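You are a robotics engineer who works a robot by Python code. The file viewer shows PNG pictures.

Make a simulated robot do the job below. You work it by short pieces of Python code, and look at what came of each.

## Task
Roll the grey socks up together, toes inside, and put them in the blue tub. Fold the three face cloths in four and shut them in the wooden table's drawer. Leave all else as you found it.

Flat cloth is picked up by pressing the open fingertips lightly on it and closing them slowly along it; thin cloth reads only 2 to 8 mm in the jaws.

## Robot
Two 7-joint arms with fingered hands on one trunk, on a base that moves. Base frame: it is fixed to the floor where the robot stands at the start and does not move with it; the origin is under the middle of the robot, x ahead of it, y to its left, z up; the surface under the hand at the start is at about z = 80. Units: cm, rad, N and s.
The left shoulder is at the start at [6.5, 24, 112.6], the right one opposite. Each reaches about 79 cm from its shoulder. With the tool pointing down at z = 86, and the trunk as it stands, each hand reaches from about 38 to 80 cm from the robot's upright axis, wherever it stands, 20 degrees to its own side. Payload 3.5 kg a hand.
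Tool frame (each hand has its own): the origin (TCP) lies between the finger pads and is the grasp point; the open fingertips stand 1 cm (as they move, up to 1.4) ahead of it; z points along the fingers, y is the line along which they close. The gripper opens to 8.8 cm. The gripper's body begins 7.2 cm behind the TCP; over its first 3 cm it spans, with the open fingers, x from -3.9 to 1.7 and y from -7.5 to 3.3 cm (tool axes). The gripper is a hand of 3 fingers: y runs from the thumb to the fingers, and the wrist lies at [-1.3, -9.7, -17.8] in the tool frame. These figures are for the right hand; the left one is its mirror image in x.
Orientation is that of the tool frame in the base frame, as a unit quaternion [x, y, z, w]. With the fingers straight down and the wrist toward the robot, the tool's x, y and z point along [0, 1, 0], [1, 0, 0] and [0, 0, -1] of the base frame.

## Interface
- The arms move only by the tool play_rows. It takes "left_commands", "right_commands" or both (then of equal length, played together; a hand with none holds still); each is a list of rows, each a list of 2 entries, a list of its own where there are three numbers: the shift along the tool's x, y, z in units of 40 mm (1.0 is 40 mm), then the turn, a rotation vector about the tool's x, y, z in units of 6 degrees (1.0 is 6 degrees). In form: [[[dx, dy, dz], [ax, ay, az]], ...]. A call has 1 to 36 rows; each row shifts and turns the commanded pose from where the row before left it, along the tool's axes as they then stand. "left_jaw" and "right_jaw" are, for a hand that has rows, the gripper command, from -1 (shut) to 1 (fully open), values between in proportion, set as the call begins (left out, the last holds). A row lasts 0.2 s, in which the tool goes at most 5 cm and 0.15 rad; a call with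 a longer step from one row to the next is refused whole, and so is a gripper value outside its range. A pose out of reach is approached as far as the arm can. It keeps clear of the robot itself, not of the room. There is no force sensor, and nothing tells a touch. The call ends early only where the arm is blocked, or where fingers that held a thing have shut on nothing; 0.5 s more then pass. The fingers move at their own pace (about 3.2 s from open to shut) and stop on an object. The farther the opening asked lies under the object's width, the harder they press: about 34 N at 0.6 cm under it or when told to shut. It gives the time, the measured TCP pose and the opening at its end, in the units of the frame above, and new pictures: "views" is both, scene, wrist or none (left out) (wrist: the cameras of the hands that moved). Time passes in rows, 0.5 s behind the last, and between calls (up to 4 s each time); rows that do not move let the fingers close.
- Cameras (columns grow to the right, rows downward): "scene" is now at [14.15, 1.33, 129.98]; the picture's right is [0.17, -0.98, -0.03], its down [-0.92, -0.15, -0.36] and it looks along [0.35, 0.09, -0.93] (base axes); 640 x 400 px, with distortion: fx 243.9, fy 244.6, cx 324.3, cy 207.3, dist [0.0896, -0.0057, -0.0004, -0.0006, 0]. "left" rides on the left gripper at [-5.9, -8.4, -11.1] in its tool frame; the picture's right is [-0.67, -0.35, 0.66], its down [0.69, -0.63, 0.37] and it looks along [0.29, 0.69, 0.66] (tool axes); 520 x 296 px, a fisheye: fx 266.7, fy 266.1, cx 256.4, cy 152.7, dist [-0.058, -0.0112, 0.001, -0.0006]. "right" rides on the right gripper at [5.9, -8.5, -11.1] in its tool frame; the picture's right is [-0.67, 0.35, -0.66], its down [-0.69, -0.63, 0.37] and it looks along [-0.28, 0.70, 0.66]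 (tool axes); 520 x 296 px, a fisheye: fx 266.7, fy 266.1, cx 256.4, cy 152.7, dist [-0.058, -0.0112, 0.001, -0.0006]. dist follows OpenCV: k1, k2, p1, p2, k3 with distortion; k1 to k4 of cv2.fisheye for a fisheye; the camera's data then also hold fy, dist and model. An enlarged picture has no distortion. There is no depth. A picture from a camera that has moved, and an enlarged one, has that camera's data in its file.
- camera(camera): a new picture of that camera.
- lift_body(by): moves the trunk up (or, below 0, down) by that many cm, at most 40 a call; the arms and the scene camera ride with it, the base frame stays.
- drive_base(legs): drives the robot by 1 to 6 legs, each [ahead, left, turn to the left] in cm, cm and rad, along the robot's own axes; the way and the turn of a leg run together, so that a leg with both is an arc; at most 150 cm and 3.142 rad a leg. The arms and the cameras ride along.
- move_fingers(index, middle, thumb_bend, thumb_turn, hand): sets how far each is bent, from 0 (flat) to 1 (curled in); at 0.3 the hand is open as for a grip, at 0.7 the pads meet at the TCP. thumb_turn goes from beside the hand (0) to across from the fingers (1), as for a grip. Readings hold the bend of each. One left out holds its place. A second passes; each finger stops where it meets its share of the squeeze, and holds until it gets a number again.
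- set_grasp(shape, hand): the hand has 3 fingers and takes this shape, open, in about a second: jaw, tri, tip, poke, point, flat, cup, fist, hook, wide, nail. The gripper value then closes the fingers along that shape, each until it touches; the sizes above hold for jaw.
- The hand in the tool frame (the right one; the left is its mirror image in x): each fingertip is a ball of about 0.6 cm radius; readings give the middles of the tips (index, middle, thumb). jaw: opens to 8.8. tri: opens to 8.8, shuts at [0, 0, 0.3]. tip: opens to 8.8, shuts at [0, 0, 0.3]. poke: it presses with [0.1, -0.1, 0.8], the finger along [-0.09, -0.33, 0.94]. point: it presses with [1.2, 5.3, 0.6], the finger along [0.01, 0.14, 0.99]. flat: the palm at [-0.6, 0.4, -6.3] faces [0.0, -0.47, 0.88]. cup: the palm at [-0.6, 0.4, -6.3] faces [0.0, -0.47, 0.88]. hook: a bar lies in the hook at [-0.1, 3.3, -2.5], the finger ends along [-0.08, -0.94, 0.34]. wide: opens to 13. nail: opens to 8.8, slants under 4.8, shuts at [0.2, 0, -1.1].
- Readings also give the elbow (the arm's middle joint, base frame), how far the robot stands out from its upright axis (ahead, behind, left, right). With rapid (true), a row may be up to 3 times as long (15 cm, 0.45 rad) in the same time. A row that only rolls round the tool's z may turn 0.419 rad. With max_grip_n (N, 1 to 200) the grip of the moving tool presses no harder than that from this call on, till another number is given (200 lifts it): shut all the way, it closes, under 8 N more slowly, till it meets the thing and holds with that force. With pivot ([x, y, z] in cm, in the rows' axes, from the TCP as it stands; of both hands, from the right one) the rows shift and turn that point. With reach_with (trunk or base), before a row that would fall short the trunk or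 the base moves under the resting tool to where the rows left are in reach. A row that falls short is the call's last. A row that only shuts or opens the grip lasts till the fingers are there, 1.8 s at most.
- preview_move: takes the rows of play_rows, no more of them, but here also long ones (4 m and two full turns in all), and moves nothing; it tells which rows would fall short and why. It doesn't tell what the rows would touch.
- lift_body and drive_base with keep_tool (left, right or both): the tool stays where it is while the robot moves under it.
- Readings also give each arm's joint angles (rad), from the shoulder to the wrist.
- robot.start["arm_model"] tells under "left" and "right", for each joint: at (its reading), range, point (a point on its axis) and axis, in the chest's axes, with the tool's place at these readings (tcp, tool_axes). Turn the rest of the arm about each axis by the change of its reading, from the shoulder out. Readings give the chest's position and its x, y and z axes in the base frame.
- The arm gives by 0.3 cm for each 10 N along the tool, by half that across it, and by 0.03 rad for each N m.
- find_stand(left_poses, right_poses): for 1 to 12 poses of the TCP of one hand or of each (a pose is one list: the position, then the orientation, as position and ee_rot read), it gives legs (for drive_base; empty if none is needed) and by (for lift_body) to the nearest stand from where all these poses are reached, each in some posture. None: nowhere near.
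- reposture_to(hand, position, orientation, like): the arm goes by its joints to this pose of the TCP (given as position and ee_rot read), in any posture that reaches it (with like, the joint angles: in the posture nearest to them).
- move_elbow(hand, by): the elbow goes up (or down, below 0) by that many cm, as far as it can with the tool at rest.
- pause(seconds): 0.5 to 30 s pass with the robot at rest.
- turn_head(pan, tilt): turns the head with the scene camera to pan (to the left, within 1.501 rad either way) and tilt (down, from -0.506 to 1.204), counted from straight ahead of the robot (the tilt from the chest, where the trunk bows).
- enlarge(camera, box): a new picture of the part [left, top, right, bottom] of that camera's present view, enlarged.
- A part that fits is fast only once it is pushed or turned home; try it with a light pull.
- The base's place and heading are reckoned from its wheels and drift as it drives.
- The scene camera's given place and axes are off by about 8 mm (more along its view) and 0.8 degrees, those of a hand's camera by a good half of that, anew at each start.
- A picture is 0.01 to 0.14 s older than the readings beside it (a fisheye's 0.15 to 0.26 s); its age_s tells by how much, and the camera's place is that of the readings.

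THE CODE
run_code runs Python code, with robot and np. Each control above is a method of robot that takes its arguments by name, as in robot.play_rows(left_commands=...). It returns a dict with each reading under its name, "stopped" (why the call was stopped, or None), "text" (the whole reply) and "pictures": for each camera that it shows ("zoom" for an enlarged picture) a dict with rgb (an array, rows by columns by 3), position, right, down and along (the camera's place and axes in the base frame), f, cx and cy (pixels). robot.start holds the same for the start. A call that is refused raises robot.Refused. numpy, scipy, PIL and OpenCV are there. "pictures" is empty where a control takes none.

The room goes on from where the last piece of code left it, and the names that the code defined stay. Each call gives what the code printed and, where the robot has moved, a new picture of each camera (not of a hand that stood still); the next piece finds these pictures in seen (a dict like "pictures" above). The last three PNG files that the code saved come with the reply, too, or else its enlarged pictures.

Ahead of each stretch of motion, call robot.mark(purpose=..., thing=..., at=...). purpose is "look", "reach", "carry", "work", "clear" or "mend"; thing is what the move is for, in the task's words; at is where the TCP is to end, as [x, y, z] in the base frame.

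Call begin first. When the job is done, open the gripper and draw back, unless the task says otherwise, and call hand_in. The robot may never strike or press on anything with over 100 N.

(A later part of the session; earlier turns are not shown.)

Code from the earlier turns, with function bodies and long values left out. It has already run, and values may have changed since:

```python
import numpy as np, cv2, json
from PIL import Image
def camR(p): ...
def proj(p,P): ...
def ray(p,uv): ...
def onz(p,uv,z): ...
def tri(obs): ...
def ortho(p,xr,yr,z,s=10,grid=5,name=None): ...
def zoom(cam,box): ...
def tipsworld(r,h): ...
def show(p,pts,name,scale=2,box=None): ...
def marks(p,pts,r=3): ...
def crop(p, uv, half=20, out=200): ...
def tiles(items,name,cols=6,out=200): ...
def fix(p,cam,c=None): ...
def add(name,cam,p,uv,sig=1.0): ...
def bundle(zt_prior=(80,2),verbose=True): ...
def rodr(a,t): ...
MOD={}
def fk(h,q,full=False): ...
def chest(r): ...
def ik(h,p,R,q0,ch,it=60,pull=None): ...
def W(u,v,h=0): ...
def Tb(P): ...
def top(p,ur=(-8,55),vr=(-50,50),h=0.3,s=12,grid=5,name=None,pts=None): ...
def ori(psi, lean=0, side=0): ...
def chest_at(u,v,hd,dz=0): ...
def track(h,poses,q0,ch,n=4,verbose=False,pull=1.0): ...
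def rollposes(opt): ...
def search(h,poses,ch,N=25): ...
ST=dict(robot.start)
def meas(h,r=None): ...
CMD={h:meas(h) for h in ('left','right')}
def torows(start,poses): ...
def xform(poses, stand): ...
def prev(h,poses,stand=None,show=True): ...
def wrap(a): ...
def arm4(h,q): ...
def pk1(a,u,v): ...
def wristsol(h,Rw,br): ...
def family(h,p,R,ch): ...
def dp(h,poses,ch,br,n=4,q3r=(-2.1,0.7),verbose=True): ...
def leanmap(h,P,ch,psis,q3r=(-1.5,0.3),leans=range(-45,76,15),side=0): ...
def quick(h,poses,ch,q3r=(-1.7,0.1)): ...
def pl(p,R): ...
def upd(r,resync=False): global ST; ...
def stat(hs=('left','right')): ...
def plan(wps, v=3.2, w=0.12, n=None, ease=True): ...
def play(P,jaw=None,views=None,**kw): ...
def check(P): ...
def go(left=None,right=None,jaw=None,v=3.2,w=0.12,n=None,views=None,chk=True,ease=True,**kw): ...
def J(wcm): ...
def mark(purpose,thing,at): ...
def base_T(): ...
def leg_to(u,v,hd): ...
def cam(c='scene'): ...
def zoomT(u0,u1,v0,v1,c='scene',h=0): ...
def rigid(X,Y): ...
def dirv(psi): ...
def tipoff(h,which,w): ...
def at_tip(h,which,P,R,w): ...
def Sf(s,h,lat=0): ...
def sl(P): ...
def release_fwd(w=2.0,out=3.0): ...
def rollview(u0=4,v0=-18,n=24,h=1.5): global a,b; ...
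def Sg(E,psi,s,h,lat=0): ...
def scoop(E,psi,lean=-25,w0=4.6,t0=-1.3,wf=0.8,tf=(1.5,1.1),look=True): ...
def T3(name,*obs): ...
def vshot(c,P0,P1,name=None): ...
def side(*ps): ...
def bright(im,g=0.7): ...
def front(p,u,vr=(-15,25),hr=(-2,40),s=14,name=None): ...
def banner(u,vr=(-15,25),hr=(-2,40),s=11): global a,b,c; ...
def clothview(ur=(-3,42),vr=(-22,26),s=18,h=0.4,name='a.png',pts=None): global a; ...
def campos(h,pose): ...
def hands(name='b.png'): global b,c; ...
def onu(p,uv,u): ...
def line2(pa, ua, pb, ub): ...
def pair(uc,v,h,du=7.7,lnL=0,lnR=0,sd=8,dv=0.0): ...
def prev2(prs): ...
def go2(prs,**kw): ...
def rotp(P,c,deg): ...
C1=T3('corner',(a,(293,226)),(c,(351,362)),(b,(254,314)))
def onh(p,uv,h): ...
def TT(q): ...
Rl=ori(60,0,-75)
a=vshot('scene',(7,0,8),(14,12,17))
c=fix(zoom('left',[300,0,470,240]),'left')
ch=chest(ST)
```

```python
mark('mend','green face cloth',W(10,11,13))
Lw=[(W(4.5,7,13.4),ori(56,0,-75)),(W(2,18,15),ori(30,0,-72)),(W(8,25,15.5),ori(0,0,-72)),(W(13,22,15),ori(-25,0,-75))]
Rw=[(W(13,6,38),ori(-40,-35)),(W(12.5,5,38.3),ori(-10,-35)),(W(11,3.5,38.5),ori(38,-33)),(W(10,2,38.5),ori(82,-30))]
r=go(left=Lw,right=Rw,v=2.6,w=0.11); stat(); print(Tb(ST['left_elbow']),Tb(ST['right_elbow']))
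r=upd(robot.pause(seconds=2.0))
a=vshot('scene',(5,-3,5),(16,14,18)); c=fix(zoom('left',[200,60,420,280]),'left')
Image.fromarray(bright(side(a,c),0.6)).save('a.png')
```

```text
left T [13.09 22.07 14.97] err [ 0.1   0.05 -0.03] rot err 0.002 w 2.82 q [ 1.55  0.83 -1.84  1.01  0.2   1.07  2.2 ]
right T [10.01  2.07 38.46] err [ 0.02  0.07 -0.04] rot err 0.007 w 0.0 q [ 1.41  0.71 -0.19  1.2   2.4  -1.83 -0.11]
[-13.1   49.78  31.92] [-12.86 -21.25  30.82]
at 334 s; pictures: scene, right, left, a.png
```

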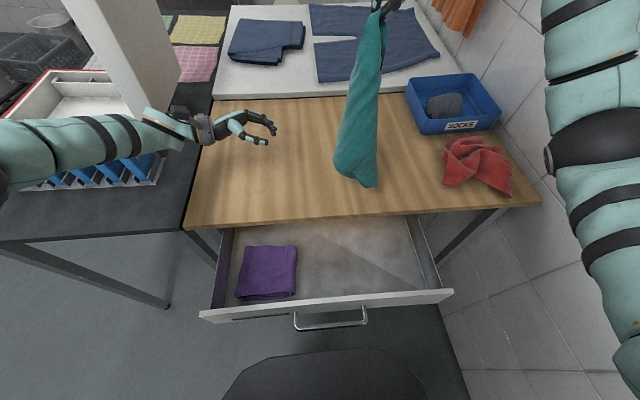

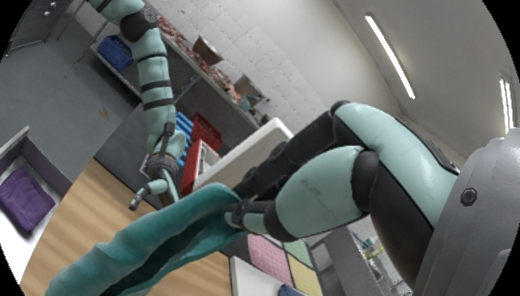

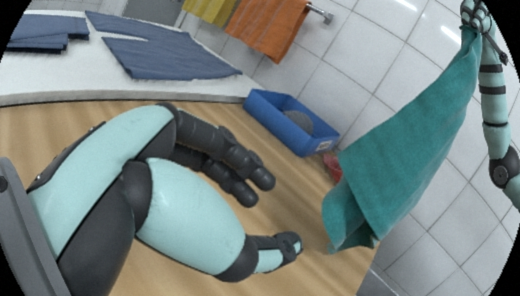

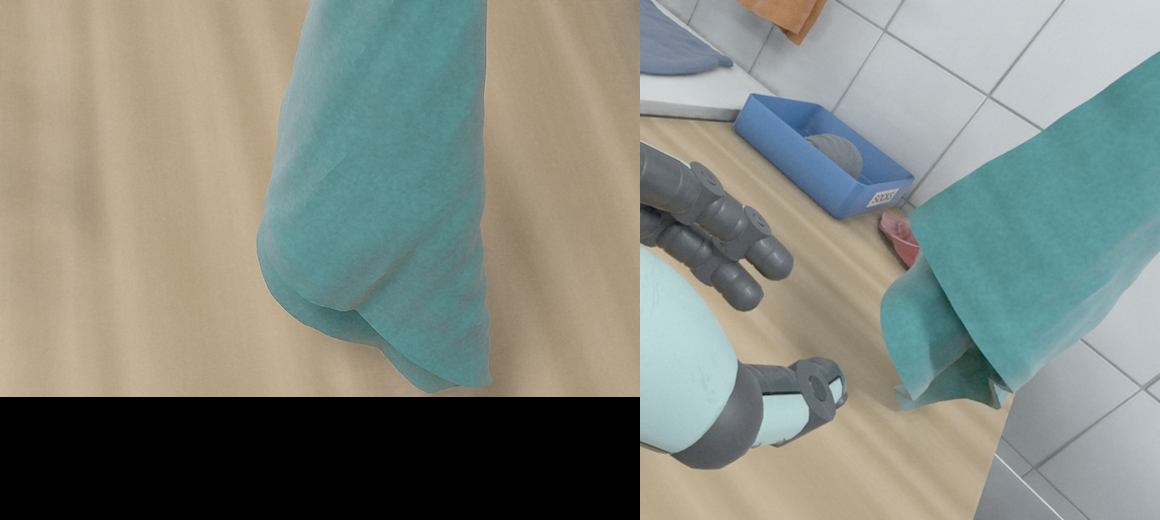

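```python
import inspect
print(stat())
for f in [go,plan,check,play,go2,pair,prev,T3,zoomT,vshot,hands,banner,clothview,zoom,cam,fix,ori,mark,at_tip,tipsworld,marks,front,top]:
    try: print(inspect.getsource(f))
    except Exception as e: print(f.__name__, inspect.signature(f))
```

```text
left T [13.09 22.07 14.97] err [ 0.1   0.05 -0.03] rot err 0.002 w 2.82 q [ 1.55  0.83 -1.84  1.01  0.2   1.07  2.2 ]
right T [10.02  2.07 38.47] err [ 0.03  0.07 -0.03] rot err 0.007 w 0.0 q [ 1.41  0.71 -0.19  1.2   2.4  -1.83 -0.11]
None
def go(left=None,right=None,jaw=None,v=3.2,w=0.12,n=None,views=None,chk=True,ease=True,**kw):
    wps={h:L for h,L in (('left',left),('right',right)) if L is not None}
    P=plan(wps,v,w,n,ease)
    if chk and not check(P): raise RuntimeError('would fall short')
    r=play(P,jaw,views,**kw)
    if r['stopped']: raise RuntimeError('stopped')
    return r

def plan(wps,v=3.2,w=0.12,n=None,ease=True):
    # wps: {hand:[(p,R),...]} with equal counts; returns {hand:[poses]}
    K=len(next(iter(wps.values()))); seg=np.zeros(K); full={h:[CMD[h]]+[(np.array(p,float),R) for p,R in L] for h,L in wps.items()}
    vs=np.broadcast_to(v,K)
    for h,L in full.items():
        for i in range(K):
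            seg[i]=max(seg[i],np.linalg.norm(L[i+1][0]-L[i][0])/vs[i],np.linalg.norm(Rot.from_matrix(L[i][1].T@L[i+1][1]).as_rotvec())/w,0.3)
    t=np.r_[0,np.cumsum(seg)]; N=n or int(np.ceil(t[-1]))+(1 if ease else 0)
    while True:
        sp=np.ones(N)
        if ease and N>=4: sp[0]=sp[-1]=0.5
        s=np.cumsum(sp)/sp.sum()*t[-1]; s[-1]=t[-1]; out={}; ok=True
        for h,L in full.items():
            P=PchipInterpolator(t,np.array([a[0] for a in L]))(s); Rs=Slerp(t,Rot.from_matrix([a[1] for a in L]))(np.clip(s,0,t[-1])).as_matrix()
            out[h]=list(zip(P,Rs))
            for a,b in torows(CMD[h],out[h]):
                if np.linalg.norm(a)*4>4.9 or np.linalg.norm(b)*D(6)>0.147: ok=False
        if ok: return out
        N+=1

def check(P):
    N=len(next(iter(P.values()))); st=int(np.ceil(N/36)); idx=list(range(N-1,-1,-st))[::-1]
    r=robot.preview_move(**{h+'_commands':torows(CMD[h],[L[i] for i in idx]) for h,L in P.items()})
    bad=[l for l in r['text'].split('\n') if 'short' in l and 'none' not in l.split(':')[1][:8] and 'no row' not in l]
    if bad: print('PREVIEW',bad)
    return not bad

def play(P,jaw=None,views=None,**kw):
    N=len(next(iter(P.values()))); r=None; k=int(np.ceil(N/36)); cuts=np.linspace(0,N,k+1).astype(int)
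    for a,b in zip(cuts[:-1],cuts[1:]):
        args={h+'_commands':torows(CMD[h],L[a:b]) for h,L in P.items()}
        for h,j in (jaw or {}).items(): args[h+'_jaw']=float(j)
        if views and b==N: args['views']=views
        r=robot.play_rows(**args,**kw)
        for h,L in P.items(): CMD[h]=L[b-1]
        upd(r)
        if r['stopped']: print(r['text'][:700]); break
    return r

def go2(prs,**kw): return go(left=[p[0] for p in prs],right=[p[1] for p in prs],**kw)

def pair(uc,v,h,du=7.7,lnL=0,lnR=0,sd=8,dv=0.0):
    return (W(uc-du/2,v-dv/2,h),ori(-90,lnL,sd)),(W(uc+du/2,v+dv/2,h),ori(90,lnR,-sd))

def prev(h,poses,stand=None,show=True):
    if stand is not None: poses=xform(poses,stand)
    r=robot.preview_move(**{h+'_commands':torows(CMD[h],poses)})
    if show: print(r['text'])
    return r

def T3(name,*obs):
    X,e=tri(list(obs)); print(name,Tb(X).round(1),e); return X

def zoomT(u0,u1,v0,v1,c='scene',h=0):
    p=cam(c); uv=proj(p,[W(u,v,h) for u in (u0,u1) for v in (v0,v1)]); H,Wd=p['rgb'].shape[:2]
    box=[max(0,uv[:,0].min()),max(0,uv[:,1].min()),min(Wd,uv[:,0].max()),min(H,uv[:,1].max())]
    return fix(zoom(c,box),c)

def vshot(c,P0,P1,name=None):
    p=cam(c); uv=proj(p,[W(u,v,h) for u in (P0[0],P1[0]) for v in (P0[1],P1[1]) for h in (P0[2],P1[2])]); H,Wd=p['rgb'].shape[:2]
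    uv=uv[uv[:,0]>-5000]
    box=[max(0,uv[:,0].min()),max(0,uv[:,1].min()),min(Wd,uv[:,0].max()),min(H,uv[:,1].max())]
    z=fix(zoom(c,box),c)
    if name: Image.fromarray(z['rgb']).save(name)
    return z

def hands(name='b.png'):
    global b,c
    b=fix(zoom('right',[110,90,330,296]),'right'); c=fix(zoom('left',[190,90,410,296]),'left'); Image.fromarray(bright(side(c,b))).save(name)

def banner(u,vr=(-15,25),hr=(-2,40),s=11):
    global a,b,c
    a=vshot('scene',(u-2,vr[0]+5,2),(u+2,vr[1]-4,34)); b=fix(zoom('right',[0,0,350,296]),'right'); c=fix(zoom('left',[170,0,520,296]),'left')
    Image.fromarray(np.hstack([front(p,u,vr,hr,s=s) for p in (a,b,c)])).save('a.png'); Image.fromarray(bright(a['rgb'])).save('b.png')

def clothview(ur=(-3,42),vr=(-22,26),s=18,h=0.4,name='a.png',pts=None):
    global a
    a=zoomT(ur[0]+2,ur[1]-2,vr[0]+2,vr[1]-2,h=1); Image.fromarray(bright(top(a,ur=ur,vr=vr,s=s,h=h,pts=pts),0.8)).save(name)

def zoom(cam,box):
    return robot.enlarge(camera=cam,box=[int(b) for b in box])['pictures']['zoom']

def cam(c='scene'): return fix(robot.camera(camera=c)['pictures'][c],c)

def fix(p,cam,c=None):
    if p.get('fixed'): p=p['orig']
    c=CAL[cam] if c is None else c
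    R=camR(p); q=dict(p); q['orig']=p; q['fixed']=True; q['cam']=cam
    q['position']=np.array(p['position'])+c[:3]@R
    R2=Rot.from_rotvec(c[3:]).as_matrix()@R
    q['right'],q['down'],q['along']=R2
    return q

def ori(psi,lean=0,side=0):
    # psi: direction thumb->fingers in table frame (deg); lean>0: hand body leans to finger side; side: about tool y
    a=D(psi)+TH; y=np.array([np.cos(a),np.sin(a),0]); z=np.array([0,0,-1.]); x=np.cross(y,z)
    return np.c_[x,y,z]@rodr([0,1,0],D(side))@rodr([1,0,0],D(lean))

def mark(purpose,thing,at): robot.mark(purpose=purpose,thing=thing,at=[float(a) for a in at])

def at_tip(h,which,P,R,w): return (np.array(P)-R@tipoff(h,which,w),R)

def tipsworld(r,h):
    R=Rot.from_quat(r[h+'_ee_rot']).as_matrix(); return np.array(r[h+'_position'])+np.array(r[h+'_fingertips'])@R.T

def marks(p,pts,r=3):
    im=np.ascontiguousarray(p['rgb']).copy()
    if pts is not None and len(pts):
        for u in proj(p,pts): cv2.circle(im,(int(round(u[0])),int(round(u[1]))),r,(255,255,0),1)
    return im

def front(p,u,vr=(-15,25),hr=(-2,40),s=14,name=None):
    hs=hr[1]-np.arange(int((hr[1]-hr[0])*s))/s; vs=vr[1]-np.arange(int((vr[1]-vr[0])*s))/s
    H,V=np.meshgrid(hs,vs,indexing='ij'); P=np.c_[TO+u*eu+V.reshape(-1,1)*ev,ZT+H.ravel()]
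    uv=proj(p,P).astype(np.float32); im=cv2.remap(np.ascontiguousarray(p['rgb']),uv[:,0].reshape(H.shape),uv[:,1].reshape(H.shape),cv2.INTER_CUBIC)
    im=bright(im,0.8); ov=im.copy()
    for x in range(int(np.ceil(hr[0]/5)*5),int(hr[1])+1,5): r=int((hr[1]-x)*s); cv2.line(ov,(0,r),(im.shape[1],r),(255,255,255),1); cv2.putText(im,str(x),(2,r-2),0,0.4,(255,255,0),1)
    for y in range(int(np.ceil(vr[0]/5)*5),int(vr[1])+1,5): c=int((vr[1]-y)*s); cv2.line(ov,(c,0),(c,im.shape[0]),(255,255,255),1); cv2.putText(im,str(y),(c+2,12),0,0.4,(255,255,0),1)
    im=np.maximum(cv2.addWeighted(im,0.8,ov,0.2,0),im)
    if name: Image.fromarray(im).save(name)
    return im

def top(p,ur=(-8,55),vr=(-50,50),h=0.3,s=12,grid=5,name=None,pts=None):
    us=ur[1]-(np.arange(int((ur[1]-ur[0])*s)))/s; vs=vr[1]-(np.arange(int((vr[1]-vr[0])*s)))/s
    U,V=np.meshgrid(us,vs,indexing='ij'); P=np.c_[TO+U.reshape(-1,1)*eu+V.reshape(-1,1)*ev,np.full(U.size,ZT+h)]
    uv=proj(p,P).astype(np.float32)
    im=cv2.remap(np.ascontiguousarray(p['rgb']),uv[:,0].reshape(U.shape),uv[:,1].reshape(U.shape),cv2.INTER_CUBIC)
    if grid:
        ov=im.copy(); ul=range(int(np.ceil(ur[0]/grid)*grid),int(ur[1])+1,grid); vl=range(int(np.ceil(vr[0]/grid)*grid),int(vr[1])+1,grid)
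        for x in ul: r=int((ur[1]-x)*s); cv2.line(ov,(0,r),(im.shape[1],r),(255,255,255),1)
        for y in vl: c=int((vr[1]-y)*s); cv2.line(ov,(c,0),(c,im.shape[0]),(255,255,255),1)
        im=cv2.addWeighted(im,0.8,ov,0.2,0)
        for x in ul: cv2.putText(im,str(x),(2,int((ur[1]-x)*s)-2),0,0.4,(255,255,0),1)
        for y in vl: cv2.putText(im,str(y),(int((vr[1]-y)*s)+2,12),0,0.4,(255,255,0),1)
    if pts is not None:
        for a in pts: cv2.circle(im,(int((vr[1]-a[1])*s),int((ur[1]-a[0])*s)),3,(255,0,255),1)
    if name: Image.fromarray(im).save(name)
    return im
at 334 s; pictures: none, as the robot has not moved
```

```python
a=vshot('scene',(4,-8,0),(22,20,38)); b=fix(zoom('right',[0,60,400,296]),'right'); c=fix(zoom('left',[130,40,520,296]),'left')
Image.fromarray(bright(a['rgb'])).save('a.png');Image.fromarray(bright(b['rgb'])).save('b.png');Image.fromarray(bright(c['rgb'])).save('c.png')
print(a['rgb'].shape,b['rgb'].shape,c['rgb'].shape, Tb(b['position']),Tb(c['position']),Tb(a['position']))
```

```text
(397, 640, 3) (520, 520, 3) (520, 520, 3) [ 2.76 -9.47 43.78] [10.36 33.01 22.97] [-32.02  12.96  52.84]
at 334 s; pictures: a.png, b.png, c.png
```

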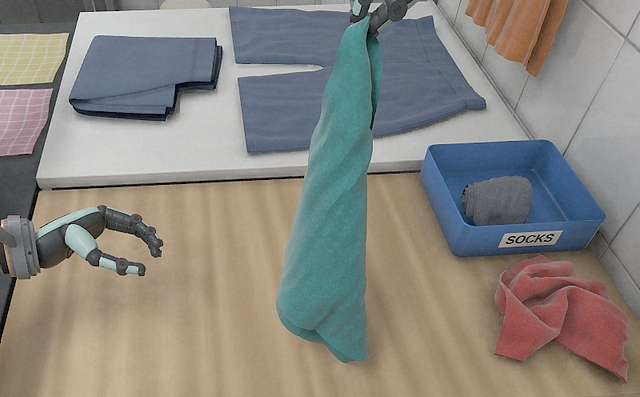

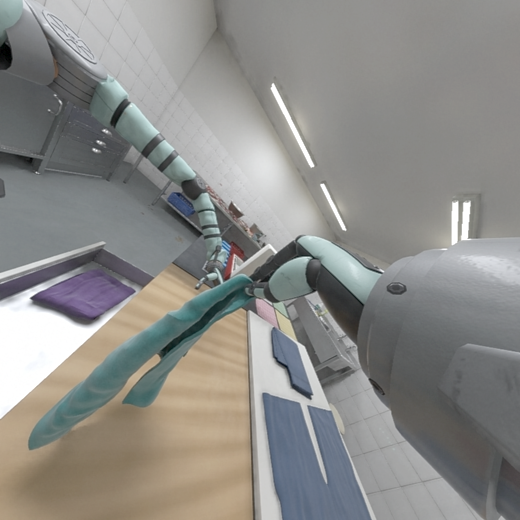

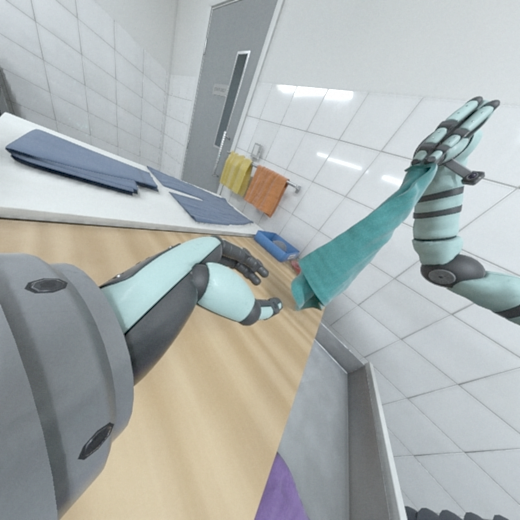

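```python
b=vshot('right',(8,-2,4),(19,12,22)); c=vshot('left',(6,-1,2),(19,12,22))
Image.fromarray(bright(b['rgb'])).save('b.png');Image.fromarray(bright(c['rgb'])).save('c.png')
print(b['rgb'].shape,c['rgb'].shape)
```

```text
(520, 520, 3) (520, 520, 3)
at 334 s; pictures: b.png, c.png
```

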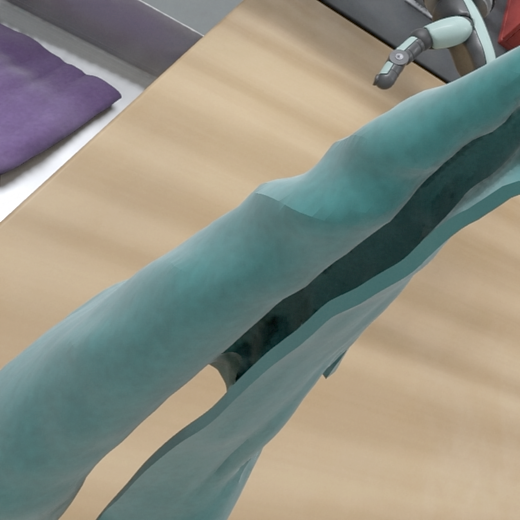

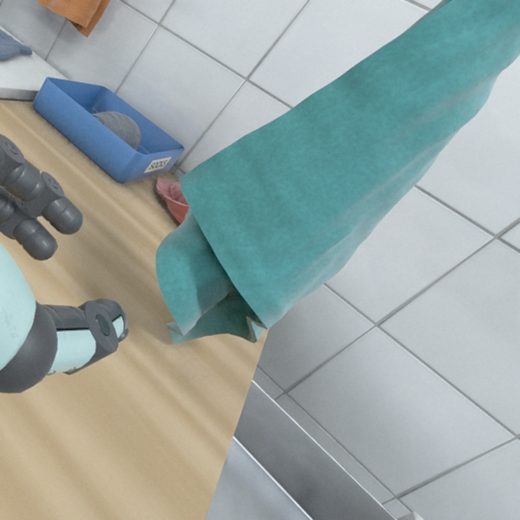

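```python
X=T3('C3',(c,(181,180)),(b,(328,378)))
for h in (10,11,12,13,14): print(h,Tb(onh(c,(181,180),h)).round(1), Tb(onh(b,(328,378),h)).round(1))
print(Tb(tipsworld(ST,'left')) if False else '')
a=vshot('scene',(6,-3,2),(20,14,22)); Image.fromarray(bright(marks(a,[X]))).save('a.png')
```

```text
C3 [15.3  5.3 14.5] [0.01, 0.01]
10 [[-11.5 -11.7 -70.2]] [[-15.    4.7 -70.2]]
11 [[-12.6  -8.6 -69.2]] [[-15.3   4.2 -69.2]]
12 [[-13.7  -5.5 -68.2]] [[-15.7   3.6 -68.2]]
13 [[-14.8  -2.4 -67.2]] [[-16.    3.1 -67.2]]
14 [[-16.    0.8 -66.2]] [[-16.3   2.5 -66.2]]
at 334 s; pictures: a.png
```

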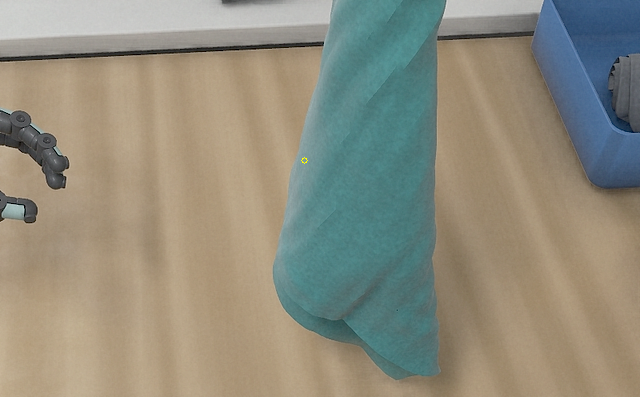

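```python
C3=X
im=bright(c['rgb']).copy()
for uv,col in [((275,268),(255,0,0)),((285,292),(255,255,0)),((310,313),(255,0,255)),((340,320),(0,0,255))]:
    pts=[W(*np.ravel(onh(a,uv,h))) for h in np.arange(4,16,1.0)]
    q=proj(c,pts)
    for h,p_ in zip(np.arange(4,16,1.0),q):
        cv2.circle(im,(int(p_[0]),int(p_[1])),2,col,-1)
        if h%2==0: cv2.putText(im,str(int(h)),(int(p_[0])+3,int(p_[1])),0,0.35,col,1)
    print(uv,[np.ravel(onh(a,uv,h)).round(1) for h in (6,8,10,12)])
Image.fromarray(cv2.resize(im,None,fx=1.6,fy=1.6)).save('c.png')
b2=vshot('right',(13.5,3.5,12.5),(17,7,18)); Image.fromarray(bright(marks(b2,[C3]))).save('b.png')
print([np.ravel(onh(c,(190,205),h)).round(1) for h in (12,13,14)])
```

```text
(275, 268) [array([14.2,  6.9,  6. ]), array([12.2,  7.2,  8. ]), array([10.2,  7.5, 10. ]), array([ 8.3,  7.7, 12. ])]
(285, 292) [array([11.8,  6.5,  6. ]), array([9.9, 6.7, 8. ]), array([ 8.1,  7. , 10. ]), array([ 6.2,  7.3, 12. ])]
(310, 313) [array([9.7, 4.9, 6. ]), array([7.9, 5.3, 8. ]), array([ 6.2,  5.6, 10. ]), array([ 4.4,  6. , 12. ])]
(340, 320) [array([8.9, 3. , 6. ]), array([7.2, 3.4, 8. ]), array([ 5.4,  3.8, 10. ]), array([ 3.7,  4.2, 12. ])]
[array([14.3,  0.8, 12. ]), array([13.9,  3.8, 13. ]), array([13.6,  6.7, 14. ])]
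at 334 s; pictures: c.png, b.png
```

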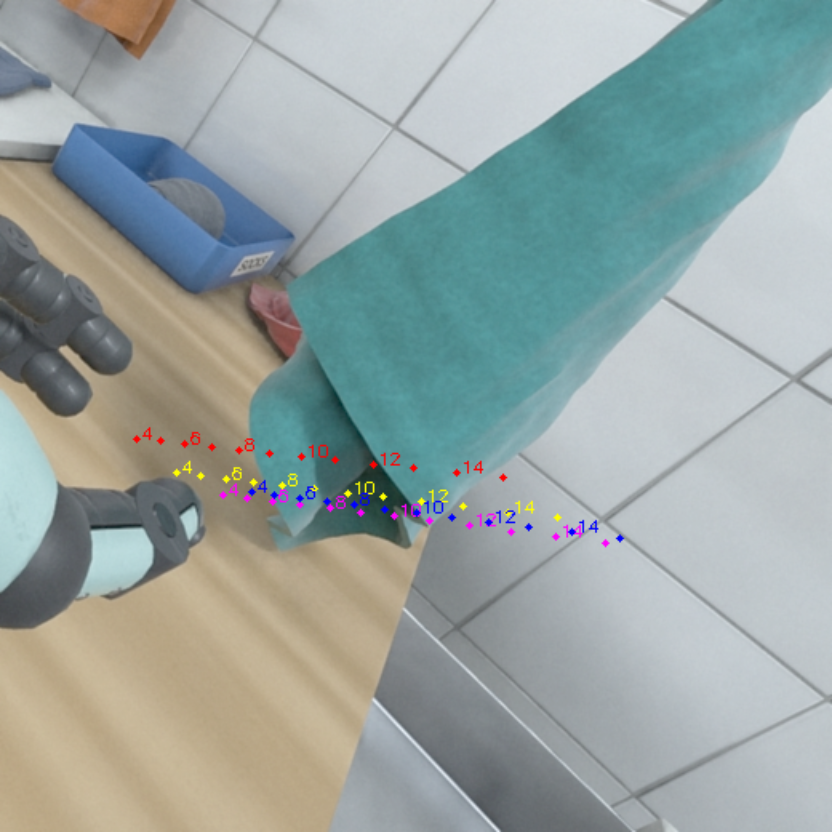

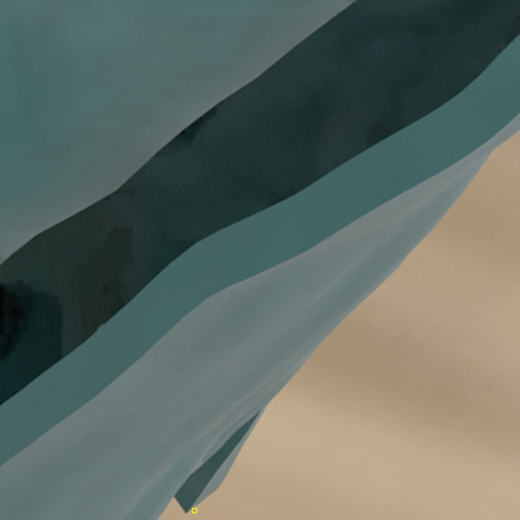

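```python
def ok(h,poses):
    P=plan({h:poses}); N=len(P[h]); st=int(np.ceil(N/36)); idx=list(range(N-1,-1,-st))[::-1]
    r=robot.preview_move(**{h+'_commands':torows(CMD[h],[P[h][i] for i in idx])})
    return r['text']
for psi in (110,130,150,170):
    for P_ in (W(2,6,39),W(6,4,39)):
        print(psi,Tb(P_).round(0),ok('right',[(P_,ori(psi,-30))])[:330].replace('\n',' | '))
```

```text
110 [ 2.  6. 39.] every row is in reach | right fingertips at the last pose, as now bent (base frame): [[33.7, 6.4, 119.0], [35.1, 6.4, 118.8], [34.2, 5.2, 118.3]]
110 [ 6.  4. 39.] every row is in reach | right fingertips at the last pose, as now bent (base frame): [[37.3, 3.7, 119.0], [38.7, 3.8, 118.8], [37.8, 2.6, 118.3]]
130 [ 2.  6. 39.] right hand would fall short: row 5, 6, 7, 8 (row 5: joint 5 at its end (1 is at the shoulder); short by 0.5 cm and 0.052 rad; another posture of the arm reaches the last pose; with reach_with the robot looks for a place from which the rows are in reach) | right fingertips at the last pose, as now bent (base frame): [[33.6, 6.2, 11
130 [ 6.  4. 39.] right hand would fall short: row 5, 6, 7, 8 (row 5: joint 5 at its end (1 is at the shoulder); short by 0.3 cm and 0.052 rad; no clear posture reaches the last pose from here; it does with the base 10.0 cm ahead and 0.0 to the left; it does with the tool turned by [0.227, -0.384, -0.262] rad about the base axes; with reach_with 
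150 [ 2.  6. 39.] right hand would fall short: row 5, 6, 7, 8, 9, 10, 11 (row 5: joint 5 at its end (1 is at the shoulder); short by 0.4 cm and 0.052 rad; no clear posture reaches the last pose from here; it does with the base 10.0 cm ahead and 0.0 to the left; it does with the tool turned by [0.349, -0.297, -0.262] rad about the base axes; with 
150 [ 6.  4. 39.] right hand would fall short: row 5, 6, 7, 8, 9, 10, 11 (row 5: joint 5, 6 at its end (1 is at the shoulder); short by 0.2 cm and 0.052 rad; no clear posture reaches the last pose from here; it does with the base 10.0 cm ahead and 0.0 to the left; with reach_with the robot looks for a place from which the rows are in reach) | right
170 [ 2.  6. 39.] right hand would fall short: row 5, 6, 7, 8, 9, 10, 11, 12, 13, 14 (row 5: joint 5 at its end (1 is at the shoulder); short by 0.3 cm and 0.052 rad; no clear posture reaches the last pose from here; it does with the base 20.0 cm ahead and 0.0 to the left; with reach_with the robot looks for a place from which the rows are in rea
170 [ 6.  4. 39.] right hand would fall short: row 6, 7, 8, 9, 10, 11, 12, 13, 14 (row 6: joint 5, 6 at its end (1 is at the shoulder); short by 0.4 cm and 0.105 rad; no clear posture reaches the last pose from here; it does with the base 20.0 cm ahead and 0.0 to the left; with reach_with the robot looks for a place from which the rows are in rea
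at 334 s; pictures: scene
```

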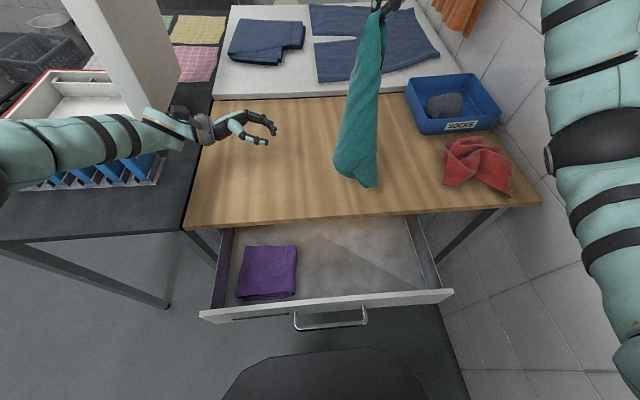

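```python
for uc in (2,-3):
  for psi,sd in ((-60,-75),(-75,-60),(-75,-75),(-90,-50),(-90,-65)):
    R=ori(psi,0,sd); P_=W(uc,14,17.3); pre=P_-5*R[:,2]
    t=ok('left',[(pre,R),(P_,R)])
    print(uc,psi,sd,Tb(pre).round(0),t[:200].split('|')[0])
```

```text
2 -60 -75 [ 6. 16. 19.] every row is in reach
left fingertips at the last pose, as now bent (base frame): [[35.8, 11.9, 97.9], [36.1, 12.1, 96.5], [34.6, 15.8, 97.4]]
2 -75 -60 [ 6. 15. 20.] left hand would fall short: row 5, 6, 7, 8 (row 5: the arm is stretched; short by 0.4 cm and 0.035 rad; another posture of the arm reaches the last pose; with reach_with the robot looks for a place fr
2 -75 -75 [ 7. 15. 19.] left hand would fall short: row 4, 5, 6, 7, 8 (row 4: the arm is stretched; short by 1.1 cm and 0.105 rad; another posture of the arm reaches the last pose; with reach_with the robot looks for a place
2 -90 -50 [ 6. 14. 21.] left hand would fall short: row 5, 6, 7, 8, 9, 10, 11 (row 5: the arm is stretched; short by 0.9 cm and 0.105 rad; another posture of the arm reaches the last pose; with reach_with the robot looks for
2 -90 -65 [ 7. 14. 19.] left hand would fall short: row 4, 5, 6, 7, 8, 9, 10, 11 (row 4: the arm is stretched; short by 1.0 cm and 0.087 rad; the last pose is in reach with the trunk moved by -15.0 cm; with reach_with the ro
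-3 -60 -75 [ 1. 16. 19.] every row is in reach
left fingertips at the last pose, as now bent (base frame): [[30.9, 12.8, 97.8], [31.2, 12.9, 96.5], [29.7, 16.6, 97.4]]
-3 -75 -60 [ 1. 15. 20.] every row is in reach
left fingertips at the last pose, as now bent (base frame): [[30.2, 12.7, 97.7], [30.9, 12.8, 96.5], [30.2, 16.8, 97.3]]
-3 -75 -75 [ 2. 15. 19.] every row is in reach
left fingertips at the last pose, as now bent (base frame): [[30.3, 12.8, 97.9], [30.7, 12.8, 96.5], [30.2, 16.8, 97.4]]
-3 -90 -50 [ 1. 14. 21.] every row is in reach
left fingertips at the last pose, as now bent (base frame): [[29.7, 12.9, 97.6], [30.6, 12.8, 96.6], [30.8, 16.8, 97.3]]
-3 -90 -65 [ 2. 14. 19.] left hand would fall short: row 5, 6, 7, 8, 9, 10 (row 5: the arm is stretched; short by 1.1 cm and 0.105 rad; another posture of the arm reaches the last pose; with reach_with the robot looks for a p
at 334 s; pictures: scene
```

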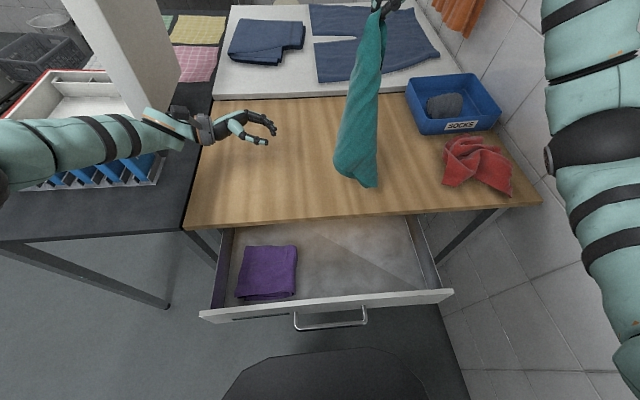

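```python
print(ok('right',[(W(-4,6,41),ori(108,-30))])[:200])
print(ok('right',[(W(-4,6,41),ori(108,-30)),(W(2,-2,35),ori(50,-30)),(W(8,-8,31),ori(0,-25,10))])[:200])
R=ori(-68,0,-72); P_=W(-1.5,11.5,18.3)
base=[(P_-8*R[:,2],R),(P_,R)]
for tail in ([(W(4,15,25),ori(-35,-10,-50)),(W(8,18,31),ori(0,-25,-15))],
             [(W(4,15,25),ori(-35,-10,-50)),(W(8,18,31),ori(0,-25,-15)),(W(14,18,15),ori(0,-25,-5)),(W(18,18,3),ori(0,-25,0))],
             [(W(4,15,25),ori(-35,-10,-50)),(W(8,18,31),ori(0,-25,-15)),(W(14,18,15),ori(0,-25,-5)),(W(18,18,3),ori(0,-25,0)),(W(10,18,10),ori(0,0,0)),(W(3,18,2.4),ori(0,20,0))],
             ):
    print(ok('left',base+tail)[:400].split('\n')[0])
print(MOD['left']['rng'])
```

```text
every row is in reach
right fingertips at the last pose, as now bent (base frame): [[27.8, 7.4, 121.0], [29.2, 7.4, 120.8], [28.3, 6.2, 120.3]]
every row is in reach
right fingertips at the last pose, as now bent (base frame): [[38.3, -8.4, 111.0], [37.8, -9.7, 110.5], [37.0, -8.4, 110.4]]
every row is in reach
left hand would fall short: row 6 (row 6: the arm is stretched; short by 0.6 cm and 0.052 rad; another posture of the arm reaches the last pose; with reach_with the robot looks for a place from which the rows are in reach)
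every row is in reach
[[-1.15  2.97]
 [-0.4   2.57]
 [-2.57  2.57]
 [ 0.03  2.51]
 [-2.86  2.86]
 [-2.86  2.86]
 [-3.    3.  ]]
at 334 s; pictures: scene
```

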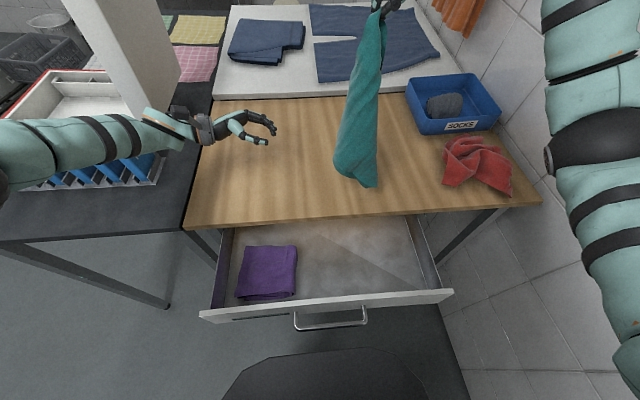

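```python
mark('reach','green face cloth',W(4.5,17.5,20))
r=go(left=[(W(4.5,17.5,20),ori(-62,0,-72))],right=[(W(-5,6,41),ori(108,-30))],v=2.0,w=0.08,jaw={'left':J(3.4)})
stat()
a=vshot('scene',(-10,-3,2),(8,22,28)); b=vshot('right',(-10,2,6),(6,18,24)); c=vshot('left',(-9,4,8),(4,16,24))
Image.fromarray(bright(a['rgb'])).save('a.png');Image.fromarray(bright(b['rgb'])).save('b.png');Image.fromarray(bright(c['rgb'])).save('c.png')
```

```text
left T [ 4.53 17.51 20.02] err [0.04 0.   0.02] rot err 0.006 w 3.41 q [ 1.71  0.62 -1.91  0.81 -0.26  1.77  2.01]
right T [-5.01  6.07 41.01] err [0.   0.07 0.01] rot err 0.003 w 0.0 q [ 1.37  0.73 -0.22  1.58  2.8  -1.93  0.06]
at 339 s; pictures: scene, right, left, a.png, b.png, c.png
```

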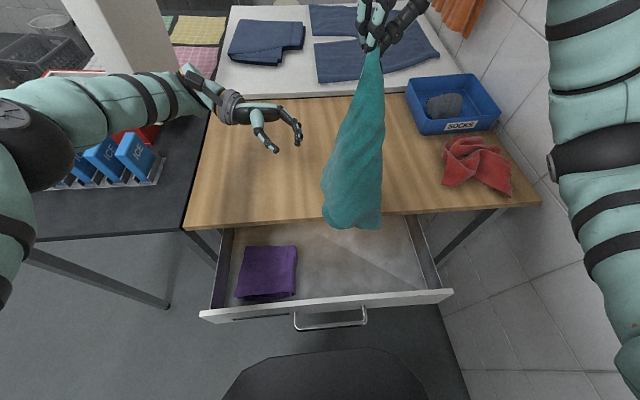

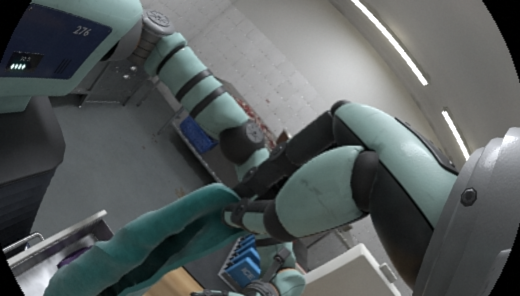

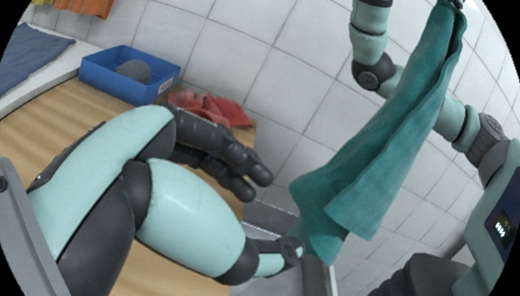

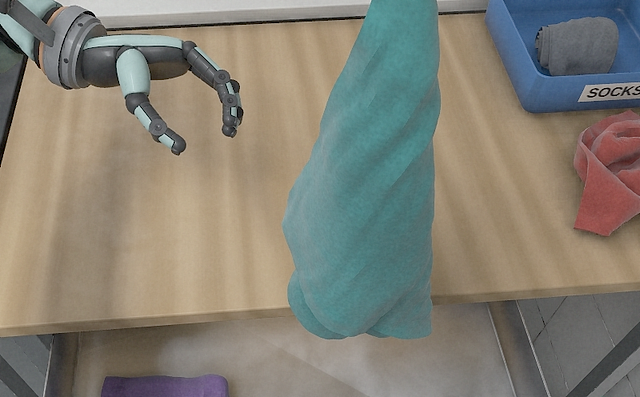

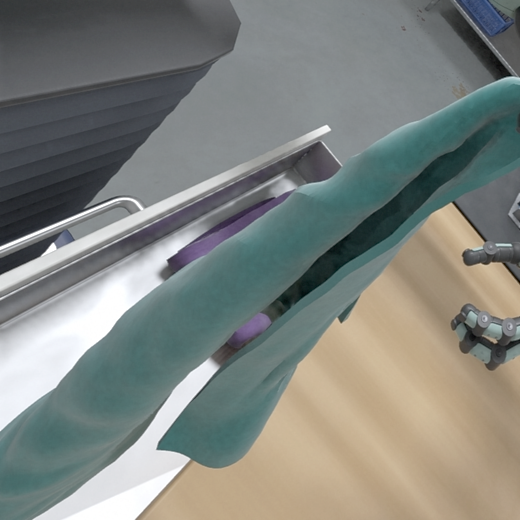

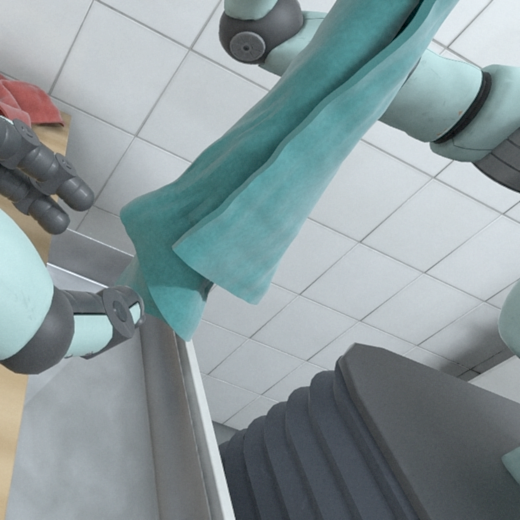

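```python
C3=T3('C3',(c,(172,247)),(b,(341,323)))
Hb=T3('hem',(c,(258,303)),(a,(285,228)))
Hb2=T3('hem',(c,(258,303)),(a,(297,272)))
for uv in [(200,224),(250,178),(298,123)]:
    print([np.ravel(onh(c,uv,h)).round(1) for h in np.arange(17,28,2)])
Image.fromarray(bright(marks(a,[C3,Hb,Hb2]))).save('a.png')
print(Tb(tipsworld(r,'left')).round(1))
```

```text
C3 [-1.6 10.9 17.1] [0.19, 0.19]
hem [-5.3 12.5 18.4] [1.34, 1.34]
hem [-7.5 11.3 16.6] [0.6, 0.6]
[array([-4.7,  7.1, 17. ]), array([-2.4, 10.7, 19. ]), array([-0. , 14.3, 21. ]), array([ 2.3, 17.9, 23. ]), array([ 4.6, 21.5, 25. ]), array([ 6.9, 25.1, 27. ])]
[array([-13.8,  -5.7,  17. ]), array([-9.9,  0.1, 19. ]), array([-6. ,  5.9, 21. ]), array([-2.1, 11.8, 23. ]), array([ 1.8, 17.6, 25. ]), array([ 5.7, 23.5, 27. ])]
[array([-45.1, -52.5,  17. ]), array([-35.7, -38.5,  19. ]), array([-26.3, -24.5,  21. ]), array([-17. , -10.5,  23. ]), array([-7.6,  3.5, 25. ]), array([ 1.8, 17.5, 27. ])]
[[ 5.3 15.2 20.4]
 [ 5.6 15.5 19. ]
 [ 3.3 19.5 20. ]]
at 339 s; pictures: a.png
```

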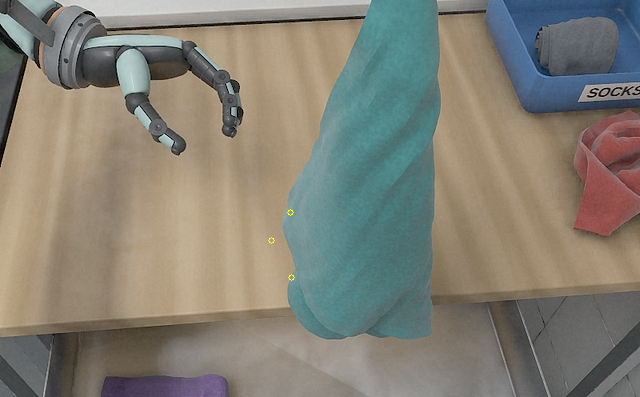

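```python
for uv in [(215,467),(240,457),(157,447)]:
    T3('bulge',(c,(122,212)),(b,uv))
T3('b2',(c,(172,182)),(b,(300,363)))
T3('b3',(c,(185,341)),(a,(300,322)))
tgt=W(-3.45,10.85,18.3)
for psi in (-72,-78,-84):
    R=ori(psi,0,-72)
    print(psi,ok('left',[(W(2.2,12.2,19.7),R),(W(0.2,11.1,19.3),R),(tgt,R)])[:200].split('\n')[0])
```

```text
bulge [-0.9  4.5 13.7] [0.12, 0.12]
bulge [-0.4  5.2 14.2] [0.05, 0.05]
bulge [-2.6  3.4 12.8] [1.33, 1.33]
b2 [-1.7  6.9 18.8] [0.33, 0.33]
b3 [-7.5 10.5 10. ] [0.07, 0.07]
-72 every row is in reach
-78 left hand would fall short: row 3 (row 3: the arm is stretched; short by 0.7 cm and 0.035 rad; another posture of the arm reaches the last pose; with reach_with the robot looks for a place from which 
-84 left hand would fall short: row 3, 4 (row 3: the arm is stretched; short by 1.4 cm and 0.105 rad; another posture of the arm reaches the last pose; with reach_with the robot looks for a place from whi
at 341 s; pictures: scene
```

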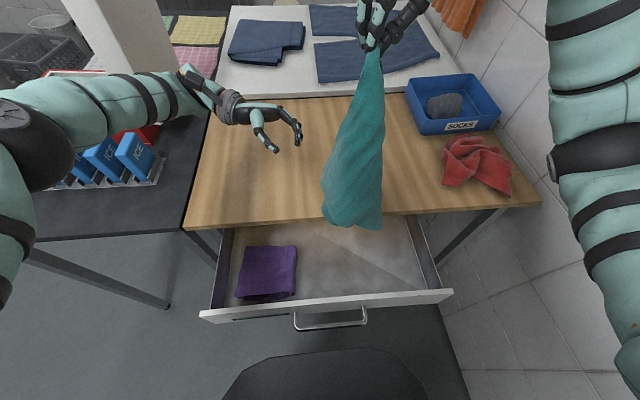

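```python
R=ori(-72,0,-72)
mark('reach','green face cloth',tgt)
r=go(left=[(W(1.8,12.3,19.6),R),(W(-0.2,11.2,19.1),R),(tgt,R)],v=1.4,w=0.08,jaw={'left':J(2.8)})
stat(); print(Tb(tipsworld(r,'left')).round(1))
a=vshot('scene',(-8,5,12),(2,17,24)); b=vshot('right',(-8,5,12),(3,16,24)); c=vshot('left',(-7,7,14),(0,14,22))
Image.fromarray(bright(a['rgb'])).save('a.png');Image.fromarray(bright(b['rgb'])).save('b.png');Image.fromarray(bright(c['rgb'])).save('c.png')
```

```text
left T [-3.43 10.9  18.21] err [ 0.02  0.05 -0.09] rot err 0.003 w 2.73 q [ 1.76  0.59 -1.92  1.13 -0.19  1.53  2.04]
right T [-5.    6.05 41.01] err [0.   0.05 0.01] rot err 0.005 w 0.0 q [ 1.37  0.73 -0.22  1.58  2.8  -1.93  0.06]
[[-3.4  8.9 18.6]
 [-2.8  9.  17.2]
 [-4.3 12.8 18.1]]
at 346 s; pictures: scene, left, a.png, b.png, c.png
```

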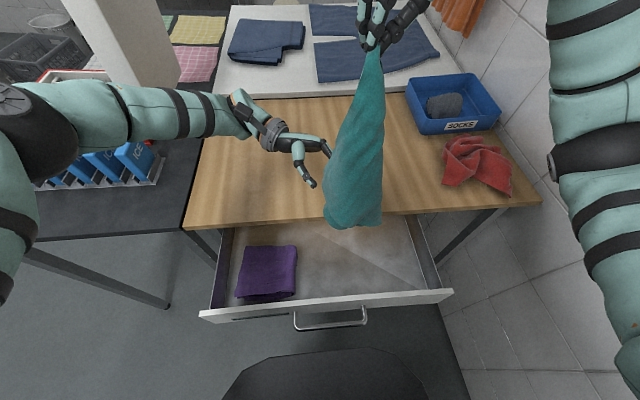

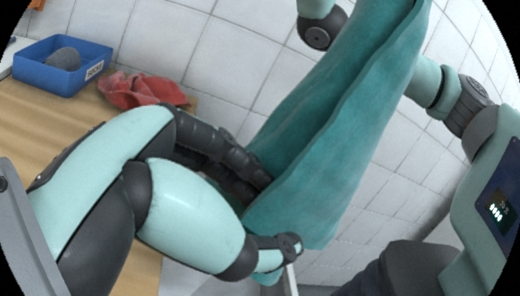

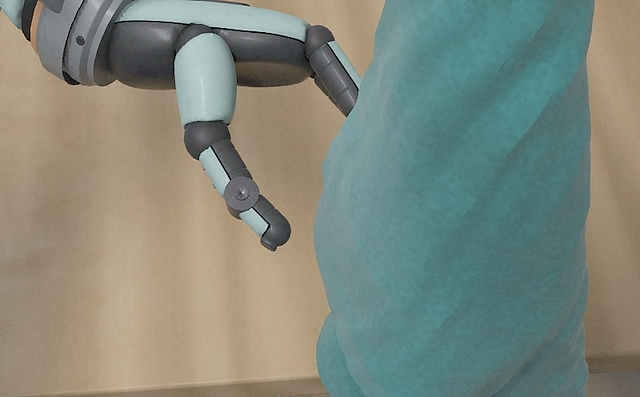

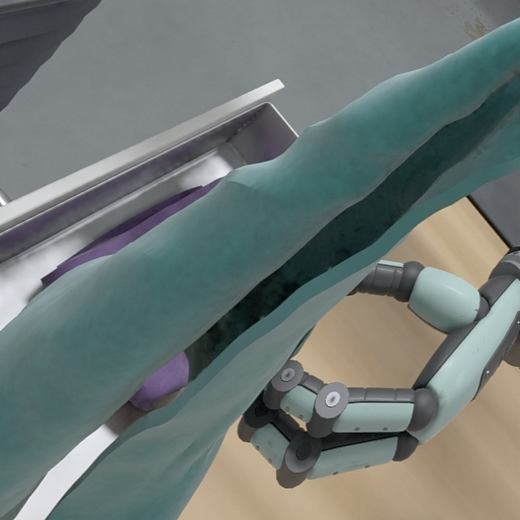

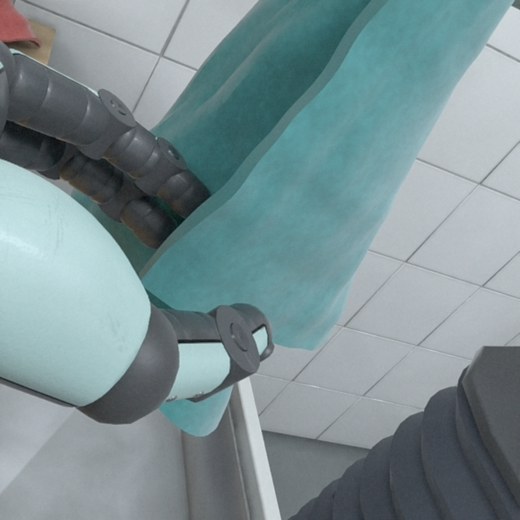

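```python
Image.fromarray(bright(marks(c,[tgt,W(-3.45,10.3,18.3),C3]))).save('a.png')
mark('reach','green face cloth',tgt)
r=go(left=[(tgt+W(0,-0.2,0)-W(0,0,0),R)],n=6,jaw={'left':-1},max_grip_n=10)
stat(); print(Tb(tipsworld(r,'left')).round(1))
b=vshot('right',(-8,5,12),(3,16,24)); c=vshot('left',(-7,7,14),(0,14,22))
Image.fromarray(bright(b['rgb'])).save('b.png');Image.fromarray(bright(c['rgb'])).save('c.png')
```

```text
left T [-3.38 10.69 18.22] err [ 0.08  0.03 -0.08] rot err 0.003 w 0.0 q [ 1.76  0.58 -1.92  1.12 -0.19  1.53  2.04]
right T [-5.    6.05 41.01] err [0.   0.05 0.01] rot err 0.005 w 0.0 q [ 1.37  0.73 -0.22  1.58  2.8  -1.93  0.06]
[[-3.6 10.3 18.3]
 [-3.3 10.6 17.2]
 [-3.9 11.4 18.1]]
at 350 s; pictures: scene, left, a.png, b.png, c.png
```

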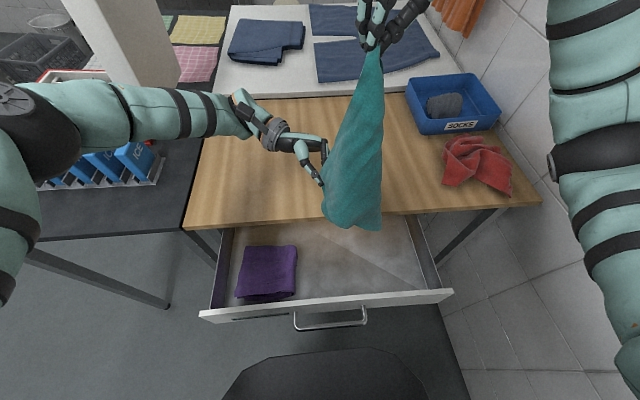

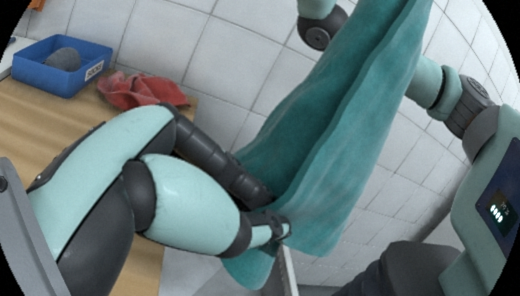

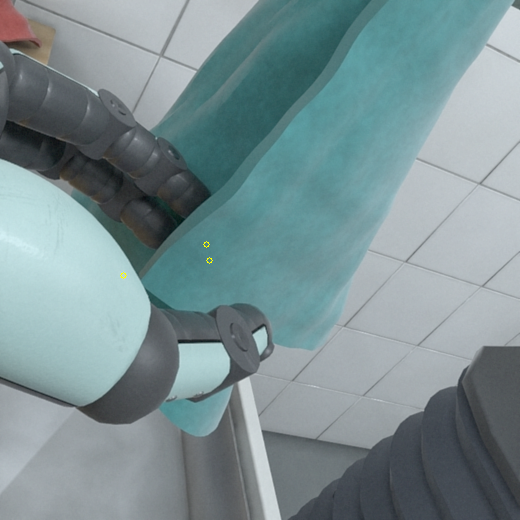

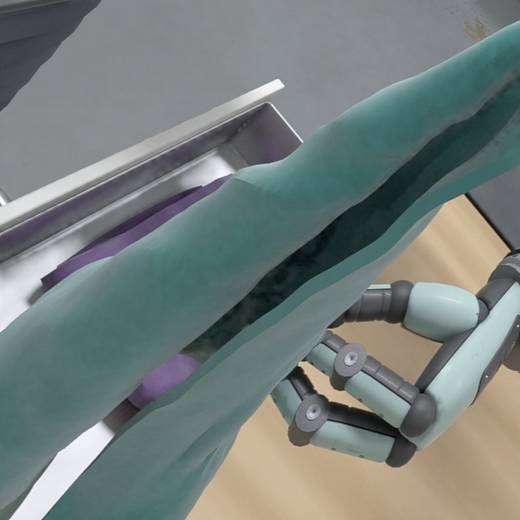

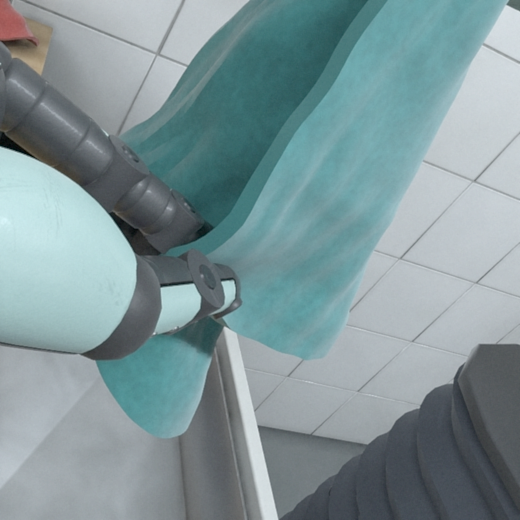

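```python
mark('work','green face cloth',W(6,21,32))
r=go(left=[(W(0,16.5,24),ori(-35,-10,-50)),(W(6,21,32),ori(0,-25,-15))],right=[(W(-1,1,37.5),ori(55,-30)),(W(6,-2.5,32),ori(0,-25,10))],v=2.4,w=0.11)
stat(); banner(6,vr=(-10,28))
```

```text
left T [ 5.94 21.07 32.02] err [-0.05  0.08  0.02] rot err 0.004 w 0.0 q [ 2.54  1.02 -2.12  2.14  1.13 -1.06  2.49]
right T [ 5.87 -2.42 32.  ] err [-0.11  0.1  -0.  ] rot err 0.003 w 0.0 q [ 1.21  1.01 -0.48  2.19  1.33 -1.94  1.82]
at 355 s; pictures: scene, right, left, a.png, b.png
```

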